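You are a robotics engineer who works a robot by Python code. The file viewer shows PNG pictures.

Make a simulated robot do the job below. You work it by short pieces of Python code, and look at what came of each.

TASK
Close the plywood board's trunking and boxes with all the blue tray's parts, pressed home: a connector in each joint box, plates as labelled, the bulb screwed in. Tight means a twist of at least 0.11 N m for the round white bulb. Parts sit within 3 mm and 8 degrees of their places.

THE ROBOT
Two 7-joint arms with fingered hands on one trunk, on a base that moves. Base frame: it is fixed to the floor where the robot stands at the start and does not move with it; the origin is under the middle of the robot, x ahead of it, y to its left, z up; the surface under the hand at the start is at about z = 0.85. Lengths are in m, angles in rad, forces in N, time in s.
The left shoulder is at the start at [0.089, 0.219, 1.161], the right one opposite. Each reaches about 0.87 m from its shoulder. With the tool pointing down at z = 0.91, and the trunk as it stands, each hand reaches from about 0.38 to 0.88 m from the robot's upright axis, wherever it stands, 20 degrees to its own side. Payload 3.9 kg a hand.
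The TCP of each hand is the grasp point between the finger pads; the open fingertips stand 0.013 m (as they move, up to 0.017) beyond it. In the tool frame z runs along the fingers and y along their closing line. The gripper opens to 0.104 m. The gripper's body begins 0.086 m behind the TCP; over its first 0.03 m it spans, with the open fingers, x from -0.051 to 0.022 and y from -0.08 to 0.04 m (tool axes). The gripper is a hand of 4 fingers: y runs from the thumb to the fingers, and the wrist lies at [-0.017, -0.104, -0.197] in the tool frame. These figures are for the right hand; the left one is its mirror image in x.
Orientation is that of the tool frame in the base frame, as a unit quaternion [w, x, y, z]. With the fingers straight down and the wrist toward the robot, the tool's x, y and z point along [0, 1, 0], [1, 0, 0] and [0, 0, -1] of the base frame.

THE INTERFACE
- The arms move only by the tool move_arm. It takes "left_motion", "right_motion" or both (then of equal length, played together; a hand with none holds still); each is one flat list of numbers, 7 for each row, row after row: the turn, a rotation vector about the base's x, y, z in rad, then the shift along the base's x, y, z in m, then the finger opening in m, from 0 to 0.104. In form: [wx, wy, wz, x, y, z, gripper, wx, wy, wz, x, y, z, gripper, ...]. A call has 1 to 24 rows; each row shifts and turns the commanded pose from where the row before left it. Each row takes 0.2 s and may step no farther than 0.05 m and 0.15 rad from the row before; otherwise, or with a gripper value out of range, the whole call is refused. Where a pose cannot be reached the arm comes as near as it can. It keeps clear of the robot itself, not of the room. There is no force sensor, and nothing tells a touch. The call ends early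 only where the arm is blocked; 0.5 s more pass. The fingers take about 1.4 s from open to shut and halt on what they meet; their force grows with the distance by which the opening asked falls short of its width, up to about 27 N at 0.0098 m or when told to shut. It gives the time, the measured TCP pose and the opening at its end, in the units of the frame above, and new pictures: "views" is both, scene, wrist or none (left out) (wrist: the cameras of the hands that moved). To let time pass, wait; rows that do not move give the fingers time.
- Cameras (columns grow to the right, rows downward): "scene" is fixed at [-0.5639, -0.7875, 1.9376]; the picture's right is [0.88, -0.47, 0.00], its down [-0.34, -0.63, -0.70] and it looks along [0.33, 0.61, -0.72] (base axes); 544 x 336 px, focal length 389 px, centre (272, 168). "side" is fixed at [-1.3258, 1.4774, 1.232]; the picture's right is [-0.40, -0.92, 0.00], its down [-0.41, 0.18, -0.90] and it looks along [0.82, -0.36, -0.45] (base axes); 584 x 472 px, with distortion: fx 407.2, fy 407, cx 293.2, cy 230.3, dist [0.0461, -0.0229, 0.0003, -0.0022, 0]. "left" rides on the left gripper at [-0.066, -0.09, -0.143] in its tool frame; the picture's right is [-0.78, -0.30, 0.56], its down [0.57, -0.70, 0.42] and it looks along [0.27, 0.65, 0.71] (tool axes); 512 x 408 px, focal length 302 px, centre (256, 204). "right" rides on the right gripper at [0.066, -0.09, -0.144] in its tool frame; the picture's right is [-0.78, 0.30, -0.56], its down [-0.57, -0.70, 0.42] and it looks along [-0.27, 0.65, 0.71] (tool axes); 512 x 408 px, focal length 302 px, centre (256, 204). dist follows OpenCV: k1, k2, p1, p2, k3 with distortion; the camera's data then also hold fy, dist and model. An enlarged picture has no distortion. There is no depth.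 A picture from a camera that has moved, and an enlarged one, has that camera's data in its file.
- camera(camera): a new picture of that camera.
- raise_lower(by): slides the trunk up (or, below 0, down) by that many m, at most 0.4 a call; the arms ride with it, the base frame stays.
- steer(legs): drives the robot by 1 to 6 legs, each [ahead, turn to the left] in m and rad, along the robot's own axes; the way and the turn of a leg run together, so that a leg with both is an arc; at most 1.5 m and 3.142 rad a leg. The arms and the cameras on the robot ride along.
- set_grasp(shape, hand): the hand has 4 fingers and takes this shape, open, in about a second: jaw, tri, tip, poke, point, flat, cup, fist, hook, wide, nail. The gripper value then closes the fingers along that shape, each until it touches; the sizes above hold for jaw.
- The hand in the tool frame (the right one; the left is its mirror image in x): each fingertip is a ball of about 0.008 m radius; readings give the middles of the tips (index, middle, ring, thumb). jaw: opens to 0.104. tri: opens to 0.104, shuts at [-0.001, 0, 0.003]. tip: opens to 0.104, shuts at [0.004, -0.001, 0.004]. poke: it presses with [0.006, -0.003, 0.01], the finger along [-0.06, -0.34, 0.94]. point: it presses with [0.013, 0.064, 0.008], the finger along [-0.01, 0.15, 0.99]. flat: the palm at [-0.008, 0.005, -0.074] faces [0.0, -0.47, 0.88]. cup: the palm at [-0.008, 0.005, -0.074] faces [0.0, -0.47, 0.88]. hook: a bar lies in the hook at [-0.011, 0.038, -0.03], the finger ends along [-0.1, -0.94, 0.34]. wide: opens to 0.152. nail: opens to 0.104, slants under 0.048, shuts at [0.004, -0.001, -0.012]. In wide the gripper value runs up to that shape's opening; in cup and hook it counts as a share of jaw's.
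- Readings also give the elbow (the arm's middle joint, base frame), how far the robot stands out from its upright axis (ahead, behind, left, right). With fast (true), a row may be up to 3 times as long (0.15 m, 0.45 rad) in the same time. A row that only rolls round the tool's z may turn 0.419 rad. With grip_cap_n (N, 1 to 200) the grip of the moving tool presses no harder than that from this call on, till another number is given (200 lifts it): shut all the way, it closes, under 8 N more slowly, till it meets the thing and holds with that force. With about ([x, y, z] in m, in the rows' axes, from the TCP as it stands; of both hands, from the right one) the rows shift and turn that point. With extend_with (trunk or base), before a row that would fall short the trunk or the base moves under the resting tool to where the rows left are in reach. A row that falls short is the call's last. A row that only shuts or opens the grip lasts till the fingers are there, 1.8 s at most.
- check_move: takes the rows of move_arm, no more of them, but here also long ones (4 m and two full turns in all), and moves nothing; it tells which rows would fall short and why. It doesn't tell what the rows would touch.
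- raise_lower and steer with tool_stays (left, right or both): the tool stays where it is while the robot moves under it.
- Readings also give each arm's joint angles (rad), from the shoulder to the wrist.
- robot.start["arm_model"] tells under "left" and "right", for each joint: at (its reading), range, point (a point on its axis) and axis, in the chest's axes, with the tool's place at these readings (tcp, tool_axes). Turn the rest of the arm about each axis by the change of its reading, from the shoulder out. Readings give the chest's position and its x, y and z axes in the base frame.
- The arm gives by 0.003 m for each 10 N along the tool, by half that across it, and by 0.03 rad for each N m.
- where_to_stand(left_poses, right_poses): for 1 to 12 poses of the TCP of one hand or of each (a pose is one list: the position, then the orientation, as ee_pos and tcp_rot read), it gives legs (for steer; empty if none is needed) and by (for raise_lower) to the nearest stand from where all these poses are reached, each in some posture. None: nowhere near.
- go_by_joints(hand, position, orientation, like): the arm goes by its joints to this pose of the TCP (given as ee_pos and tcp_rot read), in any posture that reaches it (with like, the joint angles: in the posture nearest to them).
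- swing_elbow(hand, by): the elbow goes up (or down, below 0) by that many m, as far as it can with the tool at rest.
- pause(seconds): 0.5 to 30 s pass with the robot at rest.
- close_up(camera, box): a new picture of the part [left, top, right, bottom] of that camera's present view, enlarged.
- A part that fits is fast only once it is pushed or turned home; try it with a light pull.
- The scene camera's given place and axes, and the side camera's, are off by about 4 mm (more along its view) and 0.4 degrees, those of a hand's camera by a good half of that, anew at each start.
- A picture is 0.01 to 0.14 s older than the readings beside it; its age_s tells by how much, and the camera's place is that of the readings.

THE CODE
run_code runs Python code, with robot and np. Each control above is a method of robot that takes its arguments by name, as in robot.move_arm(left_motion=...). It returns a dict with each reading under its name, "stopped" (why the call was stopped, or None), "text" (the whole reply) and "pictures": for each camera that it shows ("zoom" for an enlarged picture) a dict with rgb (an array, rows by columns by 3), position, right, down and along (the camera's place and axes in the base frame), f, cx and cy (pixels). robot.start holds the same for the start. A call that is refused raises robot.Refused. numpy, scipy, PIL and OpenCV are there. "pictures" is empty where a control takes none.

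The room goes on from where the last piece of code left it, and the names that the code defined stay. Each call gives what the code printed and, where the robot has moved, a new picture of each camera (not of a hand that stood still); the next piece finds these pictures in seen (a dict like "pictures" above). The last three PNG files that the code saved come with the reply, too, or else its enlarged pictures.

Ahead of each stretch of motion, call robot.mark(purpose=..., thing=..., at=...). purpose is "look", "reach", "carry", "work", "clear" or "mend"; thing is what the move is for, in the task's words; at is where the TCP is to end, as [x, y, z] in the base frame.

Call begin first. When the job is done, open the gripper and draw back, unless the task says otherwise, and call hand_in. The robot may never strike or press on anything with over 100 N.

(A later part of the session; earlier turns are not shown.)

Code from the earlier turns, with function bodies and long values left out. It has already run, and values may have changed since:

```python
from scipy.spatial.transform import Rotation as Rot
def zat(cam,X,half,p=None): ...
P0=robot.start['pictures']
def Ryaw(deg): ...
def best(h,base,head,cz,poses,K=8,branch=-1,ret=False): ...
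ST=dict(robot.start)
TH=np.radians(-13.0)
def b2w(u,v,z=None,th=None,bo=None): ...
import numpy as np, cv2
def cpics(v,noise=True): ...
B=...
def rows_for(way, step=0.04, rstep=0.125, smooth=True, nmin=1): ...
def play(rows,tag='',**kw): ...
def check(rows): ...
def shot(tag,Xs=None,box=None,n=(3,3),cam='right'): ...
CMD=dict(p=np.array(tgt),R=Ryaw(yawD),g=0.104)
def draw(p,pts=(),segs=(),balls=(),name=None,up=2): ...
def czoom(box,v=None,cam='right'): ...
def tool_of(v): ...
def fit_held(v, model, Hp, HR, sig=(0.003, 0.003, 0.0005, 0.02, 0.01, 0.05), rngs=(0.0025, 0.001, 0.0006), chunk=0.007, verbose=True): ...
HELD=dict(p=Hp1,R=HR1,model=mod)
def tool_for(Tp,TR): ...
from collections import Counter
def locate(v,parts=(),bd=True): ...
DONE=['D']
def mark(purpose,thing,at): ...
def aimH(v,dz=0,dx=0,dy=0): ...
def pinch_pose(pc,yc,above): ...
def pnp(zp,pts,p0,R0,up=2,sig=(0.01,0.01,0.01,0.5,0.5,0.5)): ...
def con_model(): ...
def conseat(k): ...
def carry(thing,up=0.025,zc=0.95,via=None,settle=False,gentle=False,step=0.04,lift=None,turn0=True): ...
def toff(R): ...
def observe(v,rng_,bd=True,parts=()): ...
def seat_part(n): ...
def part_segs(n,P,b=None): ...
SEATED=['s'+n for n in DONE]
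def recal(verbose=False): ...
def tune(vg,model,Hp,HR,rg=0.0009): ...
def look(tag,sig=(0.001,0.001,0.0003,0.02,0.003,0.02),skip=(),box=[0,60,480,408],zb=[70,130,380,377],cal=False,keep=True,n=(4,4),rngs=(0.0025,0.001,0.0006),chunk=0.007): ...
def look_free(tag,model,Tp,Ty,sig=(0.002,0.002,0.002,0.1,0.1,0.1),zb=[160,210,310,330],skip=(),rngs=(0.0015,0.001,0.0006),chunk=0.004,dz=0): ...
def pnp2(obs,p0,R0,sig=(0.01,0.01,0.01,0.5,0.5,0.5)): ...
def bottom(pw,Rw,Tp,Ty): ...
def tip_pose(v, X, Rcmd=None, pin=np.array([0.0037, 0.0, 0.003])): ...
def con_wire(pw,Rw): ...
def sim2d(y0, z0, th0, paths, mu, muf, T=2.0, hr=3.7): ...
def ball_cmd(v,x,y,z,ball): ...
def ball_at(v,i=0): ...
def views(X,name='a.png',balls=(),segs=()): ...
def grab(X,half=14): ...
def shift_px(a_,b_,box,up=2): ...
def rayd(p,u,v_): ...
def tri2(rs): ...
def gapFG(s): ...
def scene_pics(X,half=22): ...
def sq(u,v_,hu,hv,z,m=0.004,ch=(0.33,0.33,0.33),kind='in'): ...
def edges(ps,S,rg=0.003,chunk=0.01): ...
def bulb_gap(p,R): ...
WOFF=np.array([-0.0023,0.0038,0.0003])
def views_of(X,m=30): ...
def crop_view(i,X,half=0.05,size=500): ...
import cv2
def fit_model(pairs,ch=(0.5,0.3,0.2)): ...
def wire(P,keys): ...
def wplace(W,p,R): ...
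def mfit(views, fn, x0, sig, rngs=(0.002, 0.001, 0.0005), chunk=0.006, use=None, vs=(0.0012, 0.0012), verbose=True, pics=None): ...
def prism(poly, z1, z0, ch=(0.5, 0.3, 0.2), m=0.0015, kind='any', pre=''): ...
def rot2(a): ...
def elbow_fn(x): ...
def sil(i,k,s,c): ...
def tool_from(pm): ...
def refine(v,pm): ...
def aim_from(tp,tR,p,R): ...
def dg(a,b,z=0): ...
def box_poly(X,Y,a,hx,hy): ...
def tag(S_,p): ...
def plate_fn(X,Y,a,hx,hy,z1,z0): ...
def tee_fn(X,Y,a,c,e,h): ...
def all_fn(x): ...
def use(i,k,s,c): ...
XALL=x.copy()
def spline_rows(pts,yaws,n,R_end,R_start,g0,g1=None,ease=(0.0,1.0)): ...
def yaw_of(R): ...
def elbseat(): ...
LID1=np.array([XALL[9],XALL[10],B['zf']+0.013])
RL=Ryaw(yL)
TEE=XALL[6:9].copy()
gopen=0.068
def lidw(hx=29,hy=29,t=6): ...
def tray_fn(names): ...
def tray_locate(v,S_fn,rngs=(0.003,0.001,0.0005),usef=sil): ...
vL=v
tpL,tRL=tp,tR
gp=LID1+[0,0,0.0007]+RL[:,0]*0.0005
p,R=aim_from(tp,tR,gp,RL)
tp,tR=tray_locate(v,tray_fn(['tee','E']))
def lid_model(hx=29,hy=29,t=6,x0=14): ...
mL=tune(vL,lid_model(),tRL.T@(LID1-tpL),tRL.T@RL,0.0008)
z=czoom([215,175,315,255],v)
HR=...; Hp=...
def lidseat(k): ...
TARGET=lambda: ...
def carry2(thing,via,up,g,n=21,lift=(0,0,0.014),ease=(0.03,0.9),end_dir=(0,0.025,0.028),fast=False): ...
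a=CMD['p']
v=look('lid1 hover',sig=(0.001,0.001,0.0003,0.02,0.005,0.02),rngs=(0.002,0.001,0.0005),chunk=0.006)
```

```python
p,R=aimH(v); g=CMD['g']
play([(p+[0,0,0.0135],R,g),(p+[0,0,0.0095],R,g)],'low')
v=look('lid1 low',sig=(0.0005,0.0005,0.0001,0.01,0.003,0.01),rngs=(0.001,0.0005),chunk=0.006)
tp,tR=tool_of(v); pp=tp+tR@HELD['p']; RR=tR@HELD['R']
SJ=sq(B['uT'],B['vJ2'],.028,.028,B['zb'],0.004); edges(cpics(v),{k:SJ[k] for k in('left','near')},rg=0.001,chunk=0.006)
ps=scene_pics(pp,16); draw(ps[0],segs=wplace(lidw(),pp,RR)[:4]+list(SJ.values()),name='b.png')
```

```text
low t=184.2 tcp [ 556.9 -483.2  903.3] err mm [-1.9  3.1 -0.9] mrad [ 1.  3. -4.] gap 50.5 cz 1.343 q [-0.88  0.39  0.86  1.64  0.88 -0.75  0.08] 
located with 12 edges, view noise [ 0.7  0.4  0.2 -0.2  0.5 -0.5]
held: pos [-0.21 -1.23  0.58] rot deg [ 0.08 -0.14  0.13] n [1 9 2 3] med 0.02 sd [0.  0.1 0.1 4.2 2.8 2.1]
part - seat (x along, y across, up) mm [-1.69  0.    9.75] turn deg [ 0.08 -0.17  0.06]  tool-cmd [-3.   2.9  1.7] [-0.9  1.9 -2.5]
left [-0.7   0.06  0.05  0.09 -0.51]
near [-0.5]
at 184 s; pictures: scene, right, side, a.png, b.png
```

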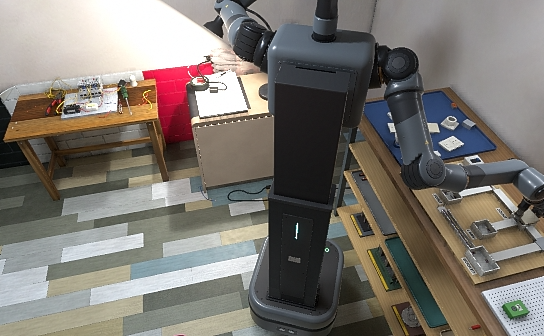

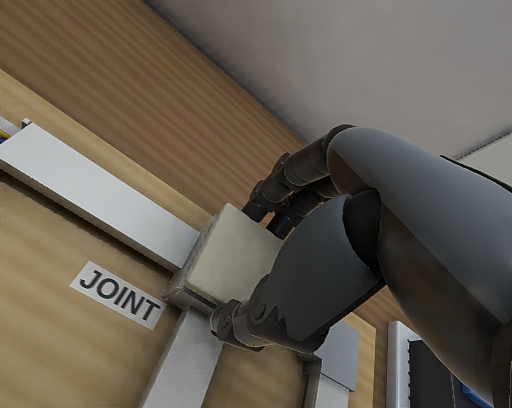

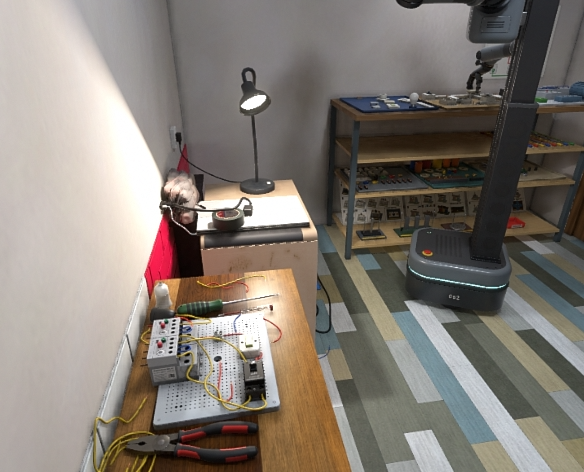

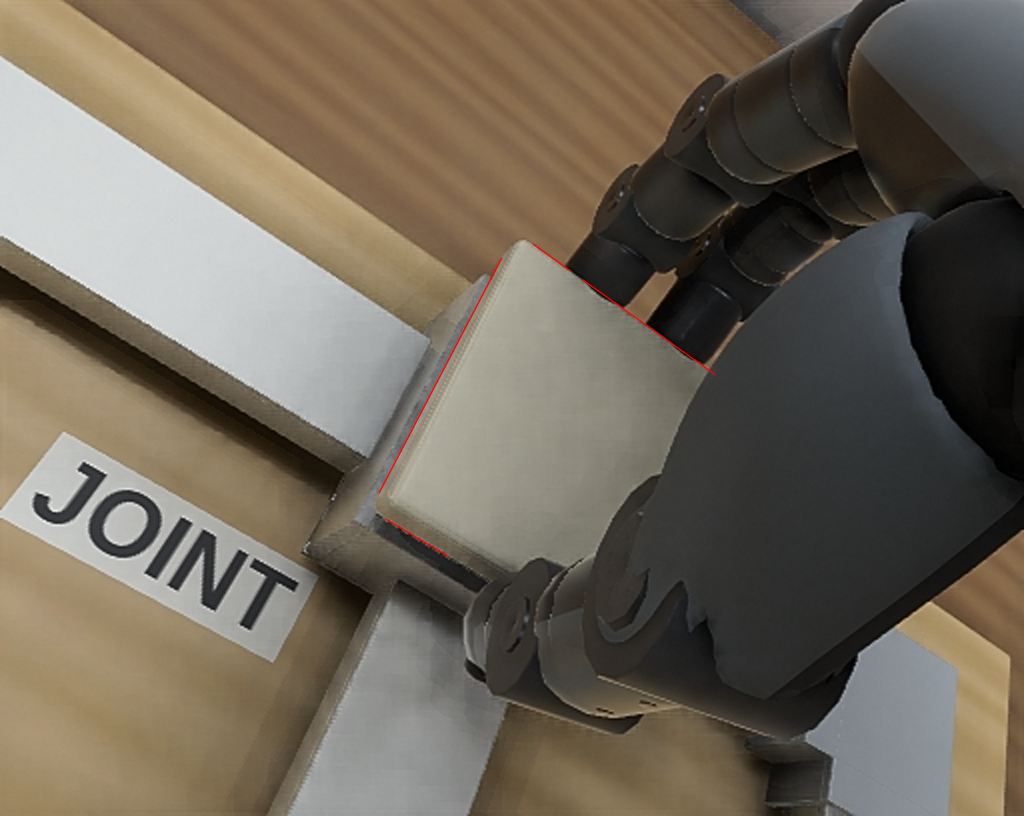

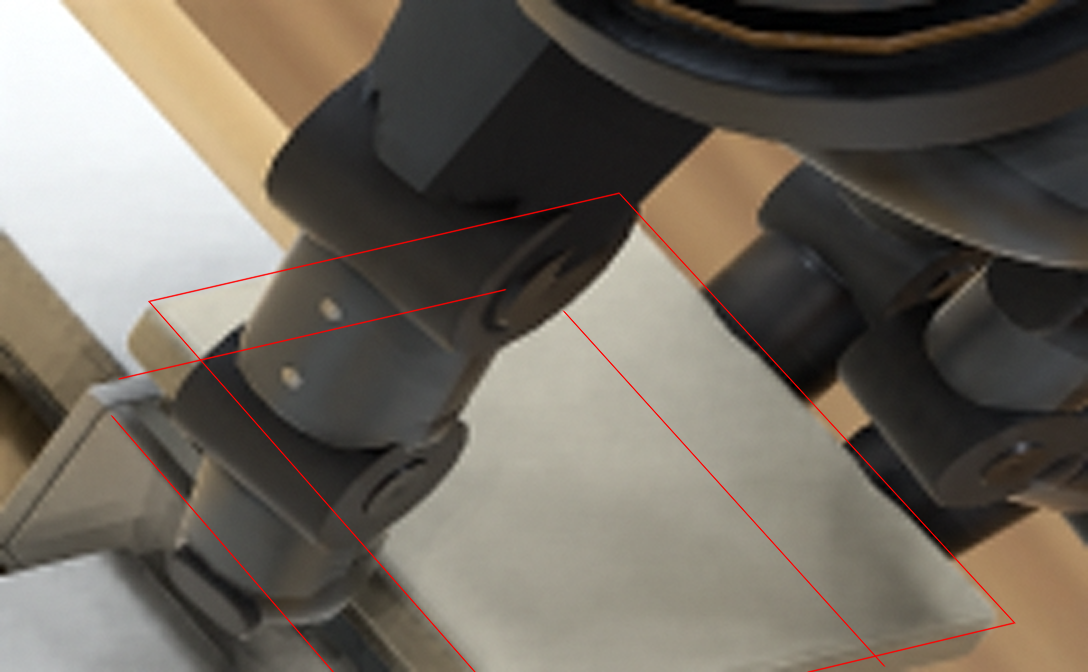

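```python
p,R=aimH(v,dx=0.0001,dy=0.0001); g=CMD['g']
play([(p+[0,0,z],R,g) for z in (0.0092,0.0082,0.0062,0.0042)],'in')
v=look('lid1 in',sig=(0.0005,0.0005,0.0003,0.02,0.01,0.01),rngs=(0.001,0.0005),chunk=0.006,keep=False)
tp,tR=tool_of(v); pp=tp+tR@HELD['p']; RR=tR@HELD['R']
ps=scene_pics(pp+[0,-0.008,0],19); draw(ps[0],segs=wplace(lidw(),pp,RR)[:4]+list(SJ.values()),name='b.png'); draw(zat('side',pp,10,P0['side']),name='c.png')
```

```text
in t=185.4 tcp [ 557.  -482.6  899.2] err mm [-2.3  2.   0.5] mrad [ 4.  2. -6.] gap 50.5 cz 1.343 q [-0.87  0.39  0.86  1.62  0.89 -0.74  0.07] 
located with 10 edges, view noise [-0.1 -0.5 -0.4  0.5  0.   0.3]
held: pos [-0.25 -1.56  0.67] rot deg [ 0.1  -0.43  0.43] n [2 5 2 3] med 0.04 sd [0.1 0.2 0.3 4.9 6.4 2.7]
part - seat (x along, y across, up) mm [ 0.94 -0.22  3.38] turn deg [-0.01  0.09 -0.37]  tool-cmd [-2.8  3.8  1. ] [ 5.2 -0.1 -3.8]
at 185 s; pictures: scene, right, side, a.png, b.png, c.png
```

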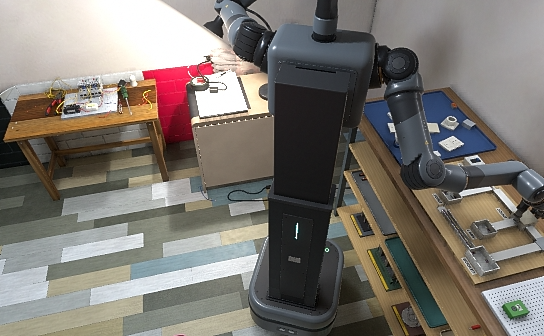

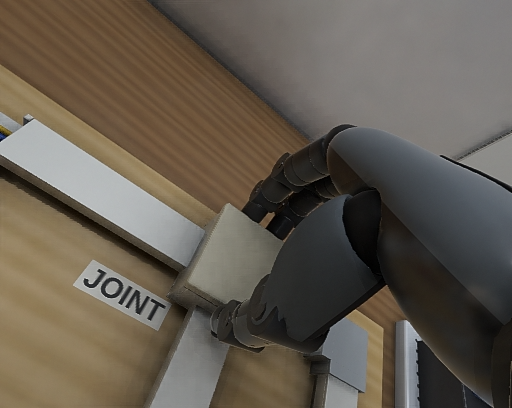

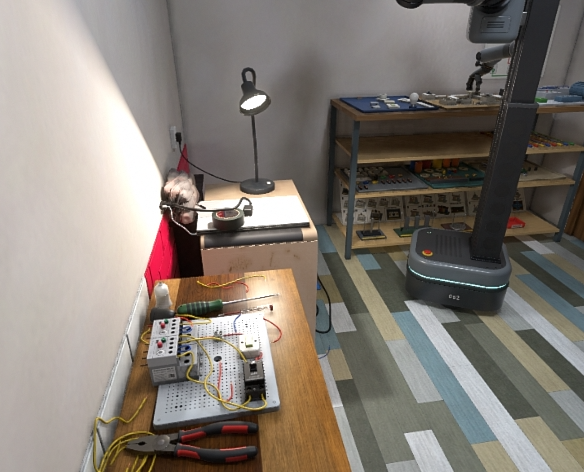

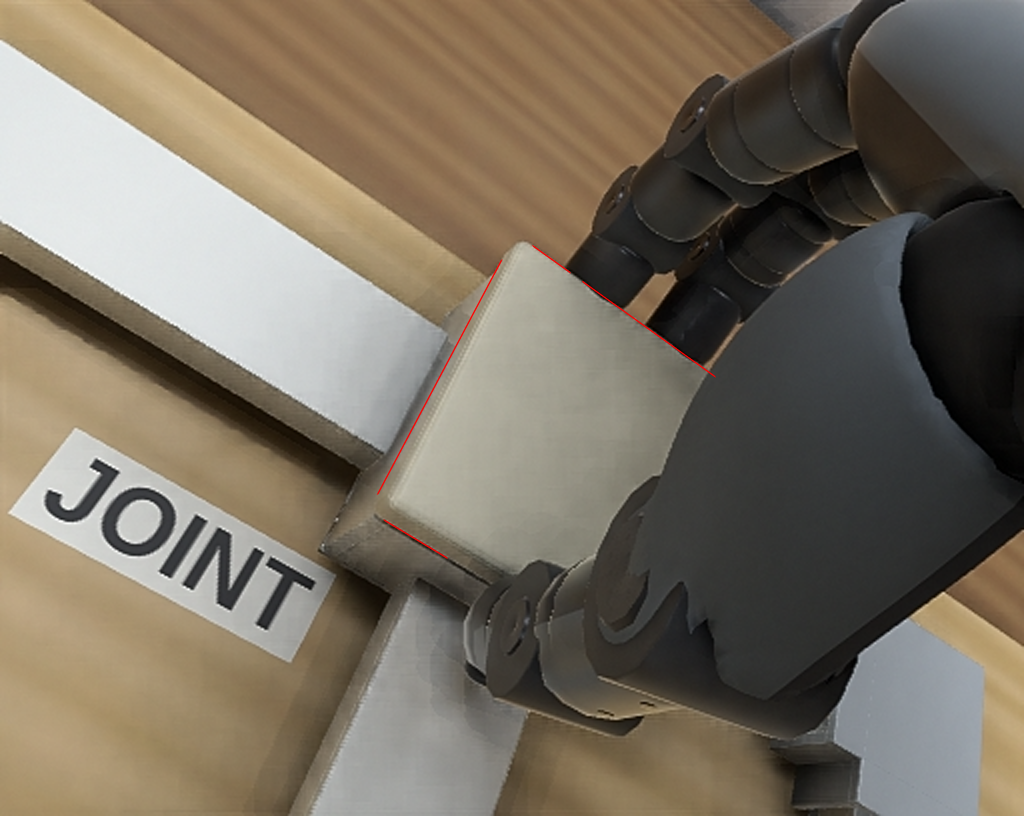

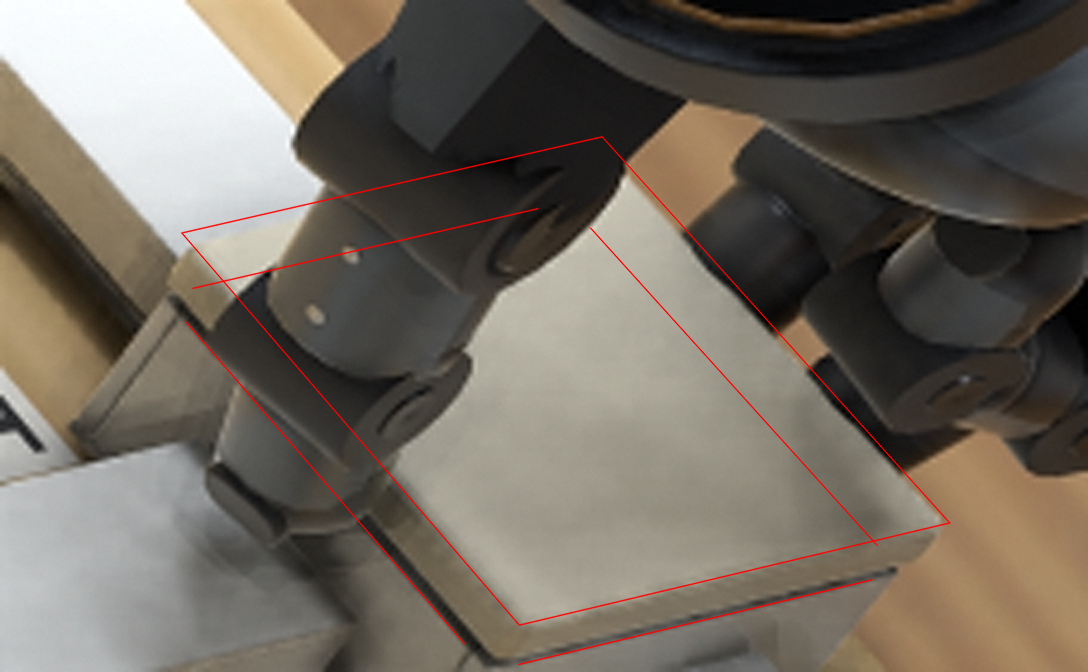

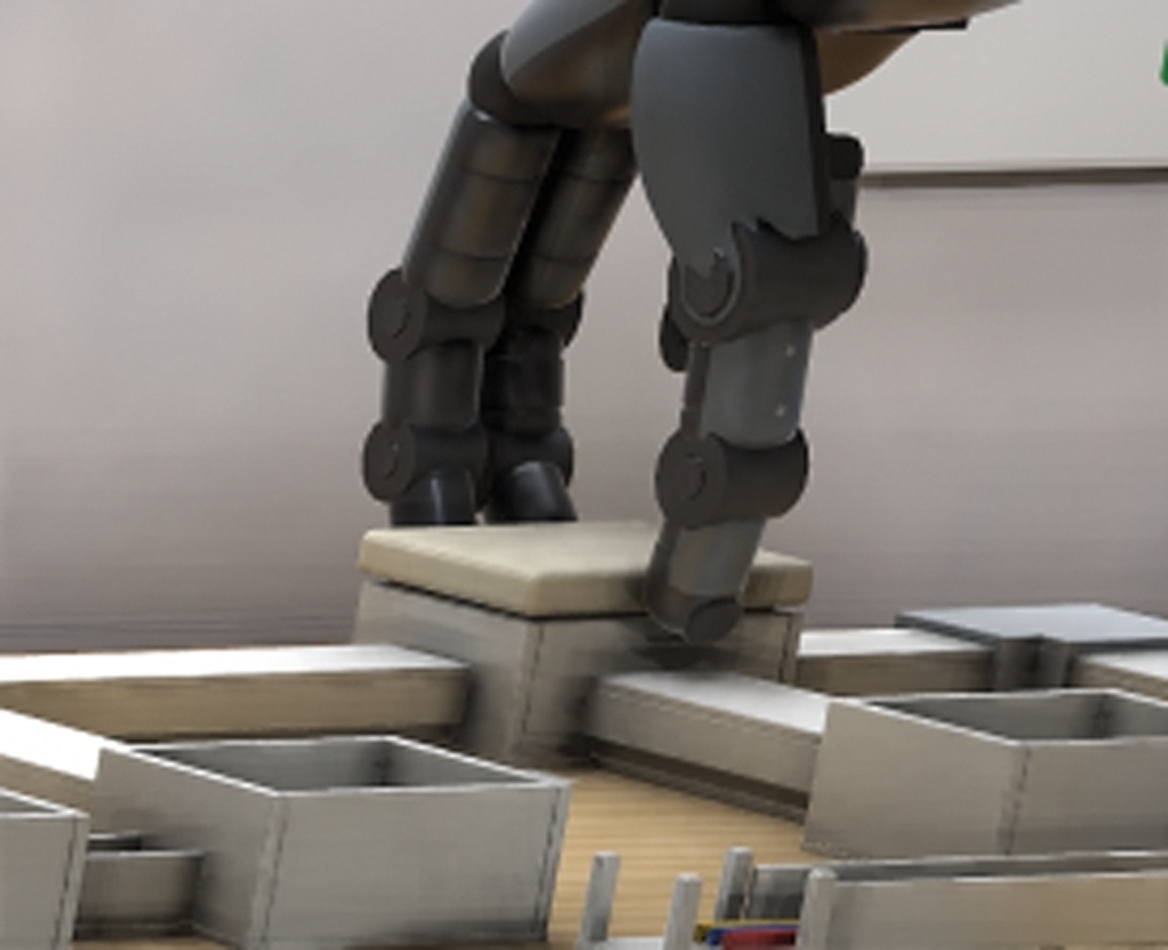

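```python
p,R=aimH(v,dx=0.0003); R=CMD['R']
mark('work','joint box lid',p)
play([(p+[0,0,z],R,g) for z in (0.0,-0.005,-0.010,-0.0145,-0.0175)],'press'); print(ST['right_fingertips'])
v=shot('lid1 press',box=[0,60,480,408],n=(4,4)); v['skip']=['t'+k for k in DONE]+DONE; locate(v,parts=SEATED); tp,tR=tool_of(v); print('tool-cmd',np.round((tp-CMD['p'])*1e3,1))
Tp,Ty=TARGET()
ps=scene_pics(pp+[0,-0.008,0],19); draw(ps[0],segs=wplace(lidw(),Tp,Ryaw(Ty))[:4]+list(SJ.values()),name='b.png'); zs=zat('side',pp,10,P0['side']); draw(zs,name='c.png')
```

```text
press t=186.8 tcp [ 559.1 -482.4  894.3] err mm [ 0.1  2.8 16.6] mrad [ -7. -14.  -0.] gap 50.5 cz 1.343 q [-0.86  0.39  0.85  1.59  0.88 -0.71  0.05] 
[[0.0103, 0.0309, 0.0035], [-0.0099, 0.0325, 0.0028], [-0.029, -0.004, -0.0639], [-0.0013, -0.0372, 0.0019]]
located with 10 edges, view noise [-0.1 -0.4 -0.5  0.4  0.   0.4]
tool-cmd [-1.9  4.2 16.5]
at 187 s; pictures: scene, right, left, side, b.png, c.png
```

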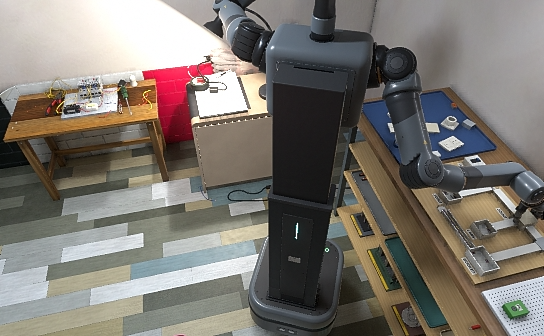

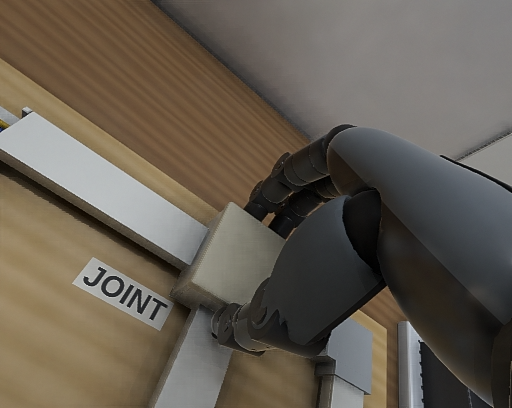

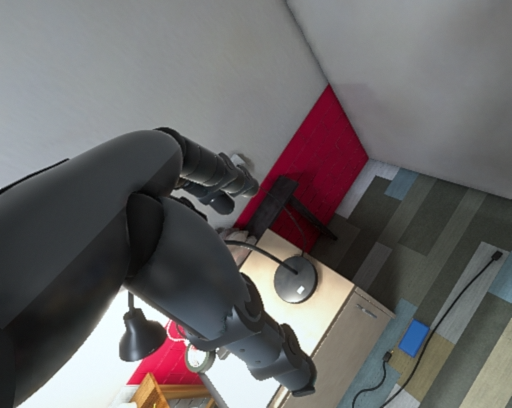

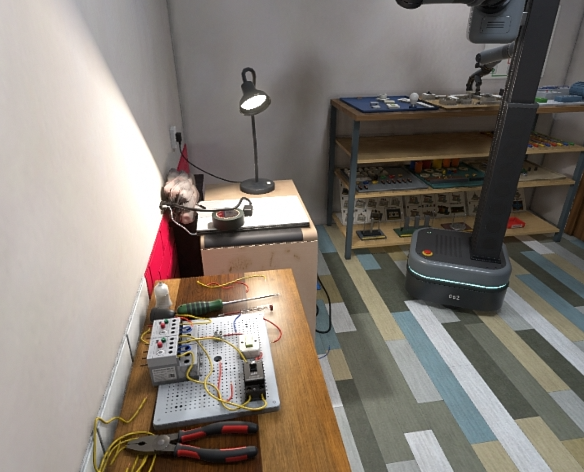

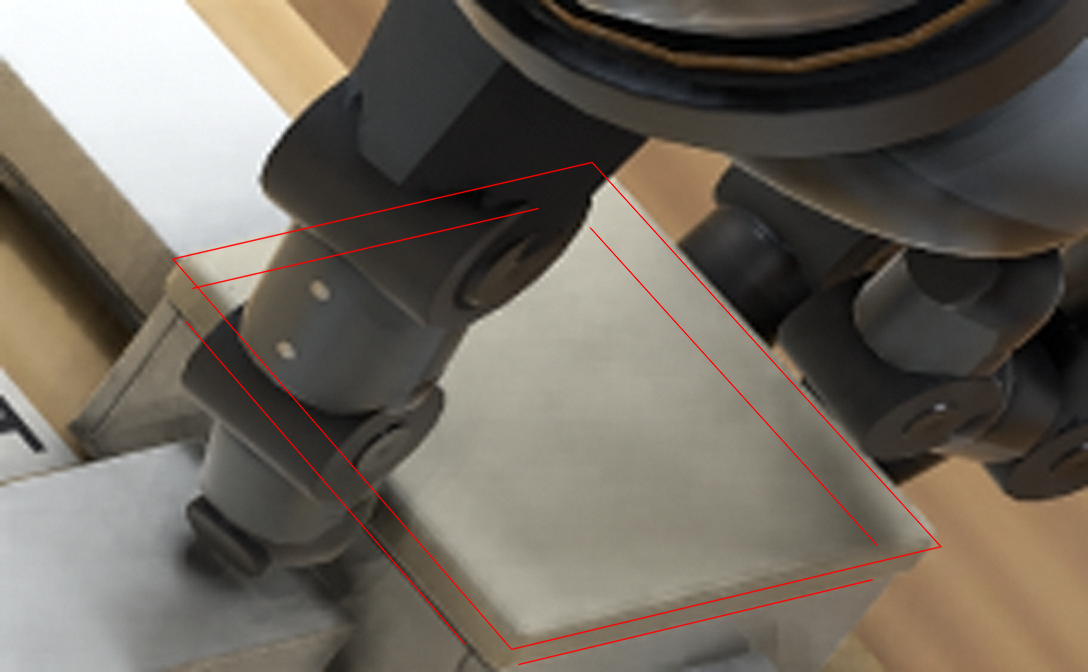

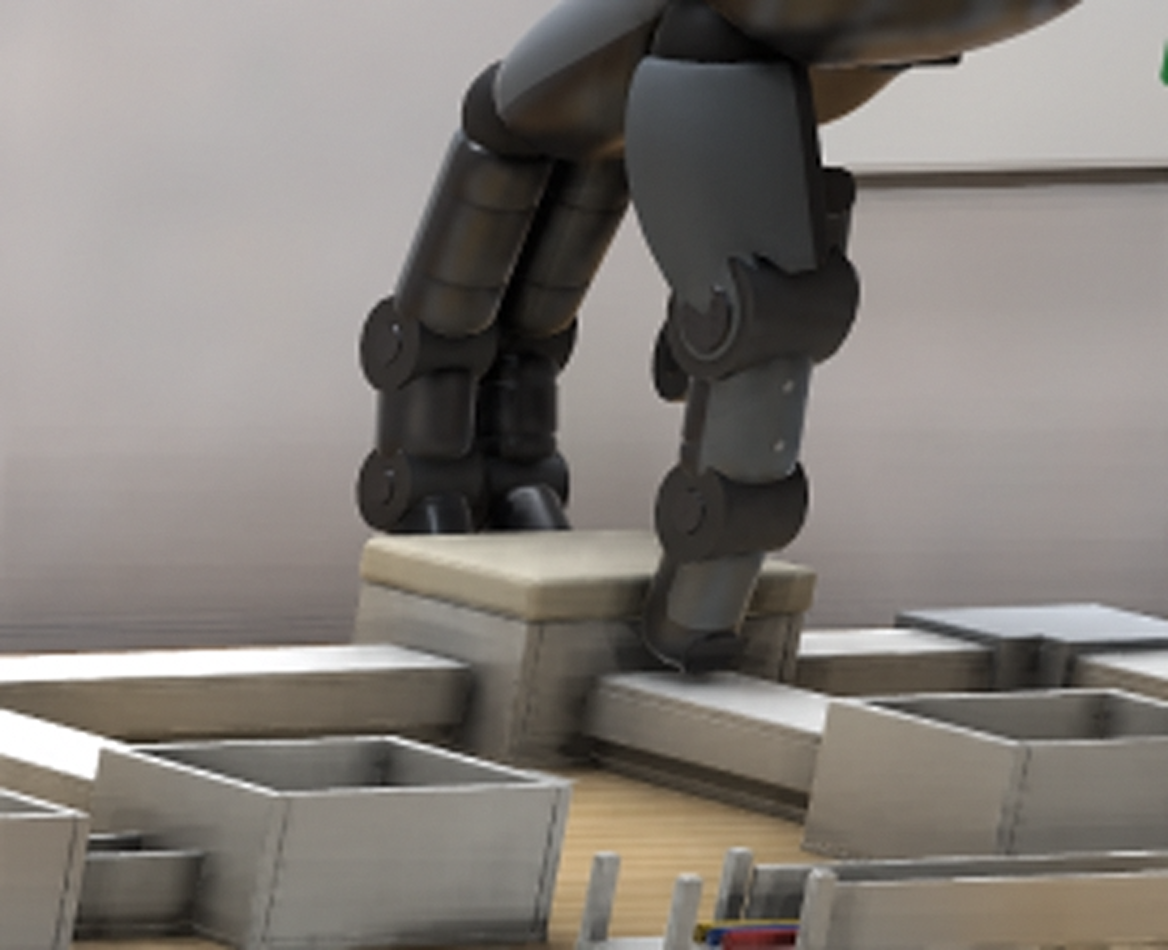

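```python
ps0,zs0=ps,zs
play([(p+[0,0,-0.007],R,g),(p+[0,0,0.0035],R,g)],'pull')
v=shot('lid1 pull',box=[0,60,480,408],n=(4,4)); v['skip']=['t'+k for k in DONE]+DONE; locate(v,parts=SEATED); tp,tR=tool_of(v); print('tool-cmd',np.round((tp-CMD['p'])*1e3,1))
ps=scene_pics(pp+[0,-0.008,0],19); draw(ps[0],segs=wplace(lidw(),Tp,Ryaw(Ty))[:4],name='b.png'); zs=zat('side',pp,10,P0['side']); draw(zs,name='c.png')
def pc(a,b,box):
    l,t,r,b_=[q//2 for q in box]; A=a['rgb'][t:b_,l:r].astype(np.float32).mean(2); B2=b['rgb'][t:b_,l:r].astype(np.float32).mean(2)
    w=cv2.createHanningWindow(A.shape[::-1],cv2.CV_32F); s=cv2.phaseCorrelate(A-A.mean(),B2-B2.mean(),w); return np.round(np.array(s[0])*2,1),round(s[1],2)
print(pc(zs0,zs,(340,520,400,570)),pc(zs0,zs,(770,540,830,600)),pc(ps0[0],ps[0],(860,500,960,580)))
```

```text
pull t=187.6 tcp [ 555.3 -481.8  896.6] err mm [-3.7  3.4 -2.1] mrad [ 6. -1. -3.] gap 49.9 cz 1.343 q [-0.88  0.38  0.86  1.63  0.88 -0.73  0.07] 
located with 11 edges, view noise [ 0.9  0.5 -1.1 -0.1  0.2 -1. ]
tool-cmd [-2.8  4.2 -1.7]
(array([0.4, 0.9]), 0.87) (array([-0.4, -0.2]), 0.85) (array([-0.3,  0.3]), 0.95)
at 188 s; pictures: scene, right, left, side, b.png, c.png
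```

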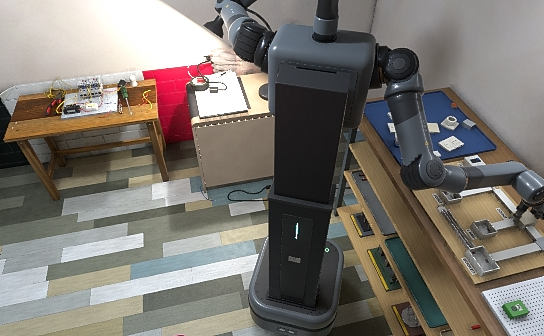

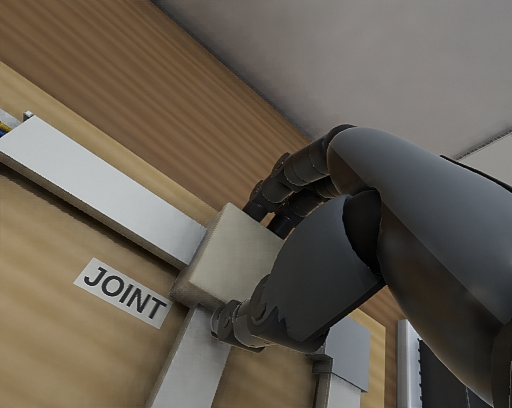

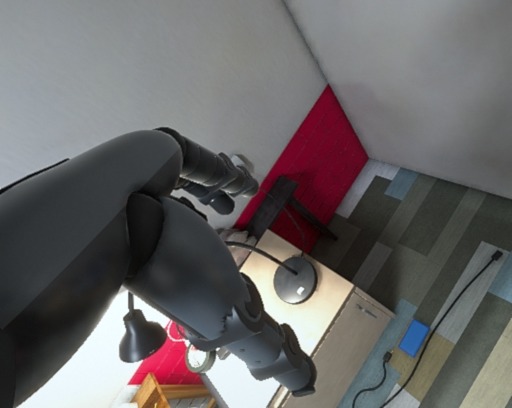

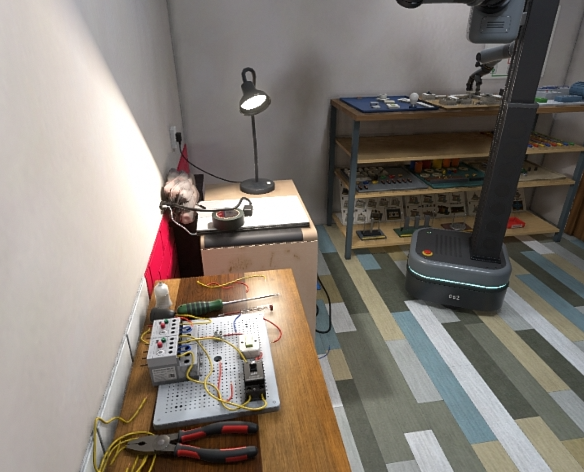

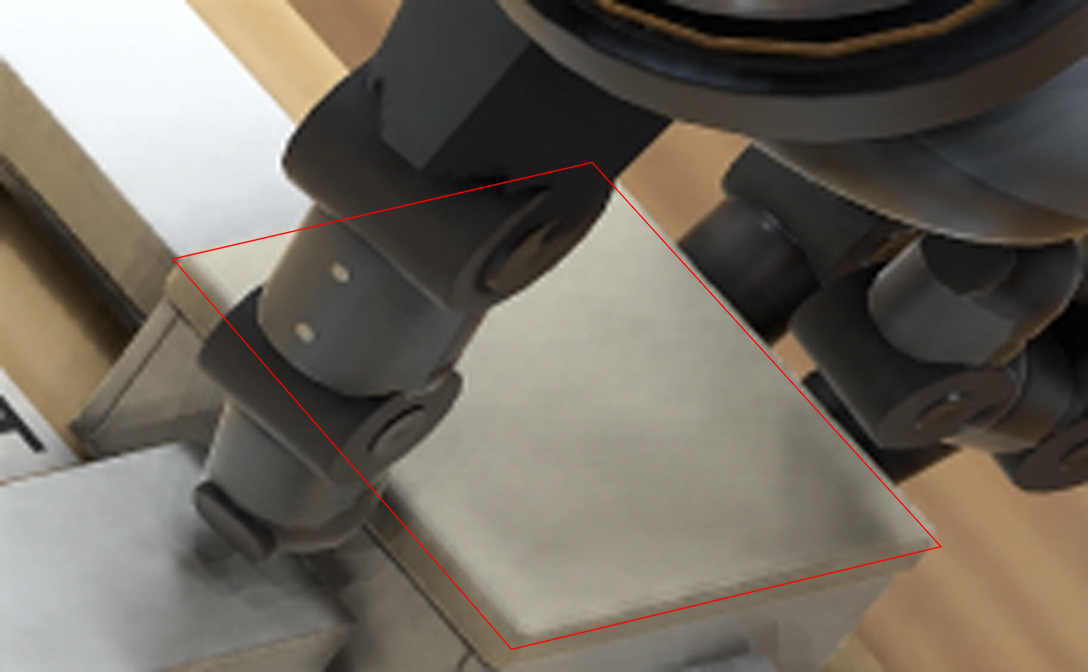

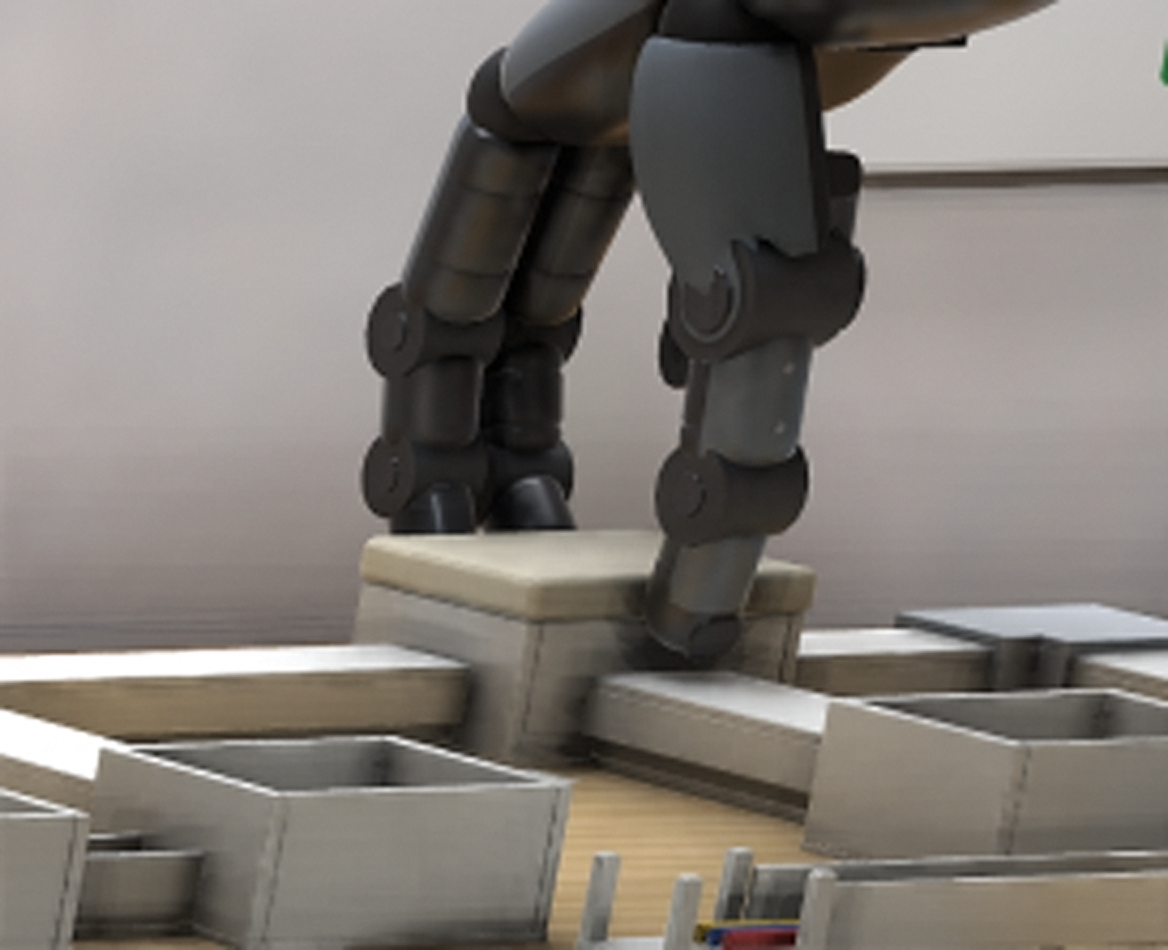

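```python
def relatch(n): print(n)
TEEp=np.array([TEE[0],TEE[1],B['zf']+0.01877]); yT=np.degrees(TEE[2])+90; RT=Ryaw(yT); RTt=Ryaw(yT+20)
gopen=0.045; yb=(gopen+0.016)/2
thumb=TEEp+RT[:,0]*(-0.0249-0.0018)+RT[:,1]*(-0.0249-0.0022)
gp=thumb+RTt[:,1]*(yb+0.0003); gp[2]=TEEp[2]-0.0012
print(best('right',(0,0),48,1.343,[(gp,RTt)])[0], best('right',(0,0),48,1.343,[(b2w(B['uT'],-0.012,0.882),Ryaw(6.7))])[0])
def reach2(thing,prev,gp,R,gopen,grel,via,n=21,up=0.022,rise=0.025,first=(0.005,0.03,0.065),end_dir=(0,-0.03,0.035),ease=(0.05,0.85),opened=False):
    a=CMD['p'].copy(); Ra=CMD['R'].copy(); pre=gp+[0,0,up]-WOFF; a1=a+[0,0,rise]
    rows=[(a1,Ra,grel)]+spline_rows([a1,a+first]+[np.array(q) for q in via]+[pre+end_dir,pre+np.array(end_dir)*[0.1,0.1,0.35]],(yaw_of(Ra),yaw_of(R)),n,R,Ra,grel,gopen,ease=ease)+[(pre,R,gopen)]
    t=check(rows+[(gp,R,gopen)] if len(rows)<24 else rows)
    if 'short' in t: print(t); raise RuntimeError('short')
    if not opened:
        mark('clear',prev,a1); play([(a,Ra,grel)],'open')
    mark('reach',thing,gp); play(rows,'pre'); print(ST['right_fingertips'])
reach2('tee fitting','joint box lid',gp,RTt,gopen,0.066,[[0.595,-0.22,0.972],[0.615,0.0,0.96]],n=18)
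v=shot('tee pre',box=[0,60,480,408],n=(4,4))
c_,e_,h_,w_=16.94,7.97,18.77,2.4; L_=c_+e_
tP={'a':(L_,c_,0),'b':(L_,-c_,0),'c':(c_,-c_,0),'d':(c_,-L_,0),'e':(-c_,-L_,0),'f':(-c_,-c_,0),'g':(-L_,-c_,0),'h':(-L_,c_,0),'A':(L_,c_,h_),'B':(L_,-c_,h_),'D':(c_,-L_,h_),'E':(-c_,-L_,h_),'C':(c_,-c_,h_)}
TEEW=wire(tP,['ab','bc','cd','de','ef','fg','gh','ha','aA','bB','dD','eE','BC','CD'])
draw(czoom([70,130,380,377],v),segs=wplace(TEEW,TEEp,RT),name='a.png')
ps=scene_pics(pp+[0,-0.008,0],19); draw(ps[0],segs=wplace(lidw(),Tp,Ryaw(Ty))[:4],name='b.png')
```

```text
[0.9290468] [0.57414961]
step 0.0374 turn 0.118
open t=188.8 tcp [ 556.  -482.5  899.5] err mm [-3.   2.7  0.8] mrad [ 4.  2. -3.] gap 68.2 cz 1.342 q [-0.88  0.39  0.86  1.63  0.89 -0.74  0.07] 
pre t=193.3 tcp [626.1 154.5 895.7] err mm [-2.7  3.2  2.3] mrad [2. 4. 3.] gap 44.3 cz 1.342 q [ 0.04  0.7  -0.09  1.66  1.04 -1.06 -0.59] 
[[0.0091, 0.0298, 0.0036], [-0.0106, 0.0304, 0.004], [-0.0305, -0.0073, -0.0543], [-0.0001, -0.0317, 0.0024]]
at 193 s; pictures: scene, right, side, a.png, b.png
```

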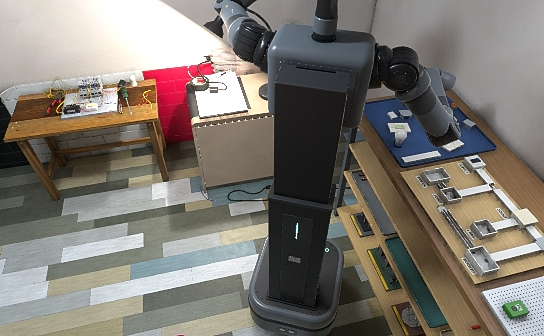

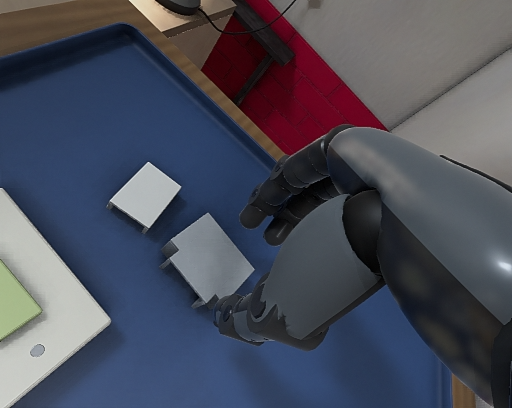

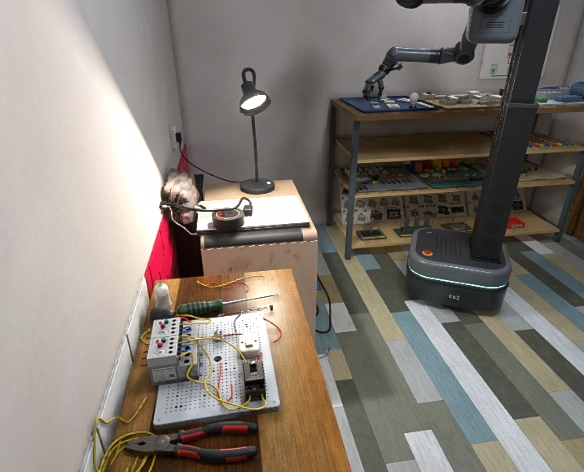

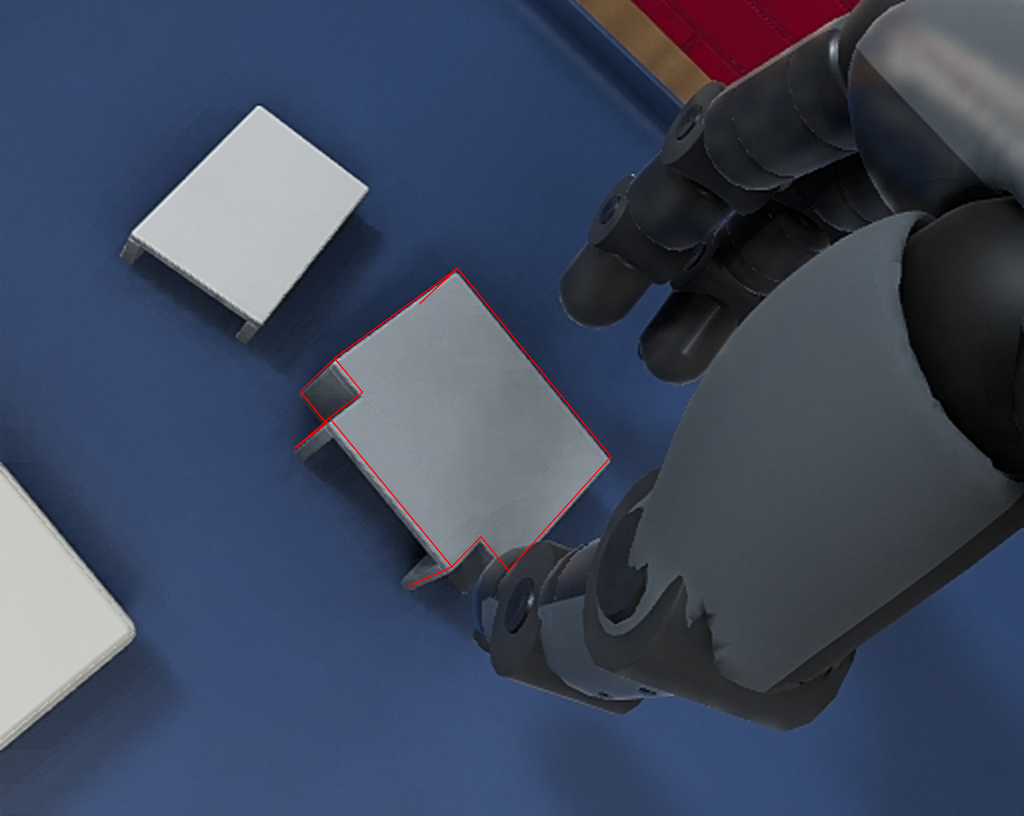

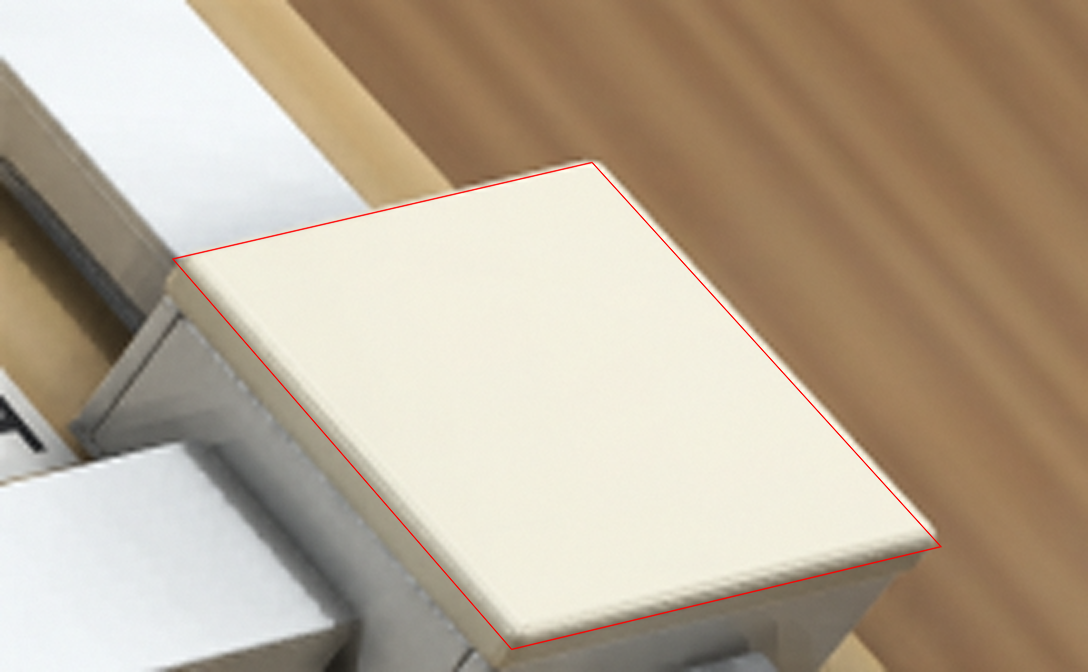

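```python
tp,tR=tray_locate(v,tray_fn(['tee','E'])); vT,tpT,tRT=v,tp,tR
gp=thumb+RTt[:,1]*0.0312; gp[2]=TEEp[2]-0.0015
p,R=aim_from(tp,tR,gp,RTt); print((p-CMD['p'])*1e3)
play(rows_for([(p+[0,0,0.014],R,gopen),(p,R,gopen)],step=0.011)+[(p,R,0.024)],'grip'); print(ST['right_fingertips'])
v=shot('tee grip',box=[0,60,480,408],n=(4,4))
draw(czoom([130,170,330,330],v),segs=wplace(TEEW,TEEp,RT),name='a.png'); draw(zat('side',TEEp,9,P0['side']),name='b.png')
```

```text
fit [0.] sd [1000.] n 41 med 0.26
 view shifts [[-0.0, 1.0, -0.4]]
Counter({'t7/tee': 6, 't1/E': 5, 't3/E': 5, 't0/tee': 4, 't6/tee': 3, 'u3/tee': 3, 't2/E': 3, 'v1/tee': 2, 'v3/tee': 2, 'b1/tee': 1, 't2/tee': 1, 't4/tee': 1, 'v4/tee': 1, 'b5/tee': 1, 'v6/tee': 1, 'v0/E': 1, 'v1/E': 1}) tool-cmd [-3.7  4.6  1.7] [3.  5.  4.1]
[  1.46636218  -0.35987051 -23.73777371]
grip t=195.2 tcp [628.7 154.  870.4] err mm [-1.6  3.1  0.7] mrad [ 1.  3. -1.] gap 31.5 cz 1.342 q [ 0.04  0.68 -0.11  1.59  1.03 -1.01 -0.62] 
[[0.009, 0.025, 0.0047], [-0.0115, 0.0211, 0.0027], [-0.0301, -0.0073, -0.0558], [0.0, -0.023, 0.0019]]
at 195 s; pictures: scene, right, side, a.png, b.png
```

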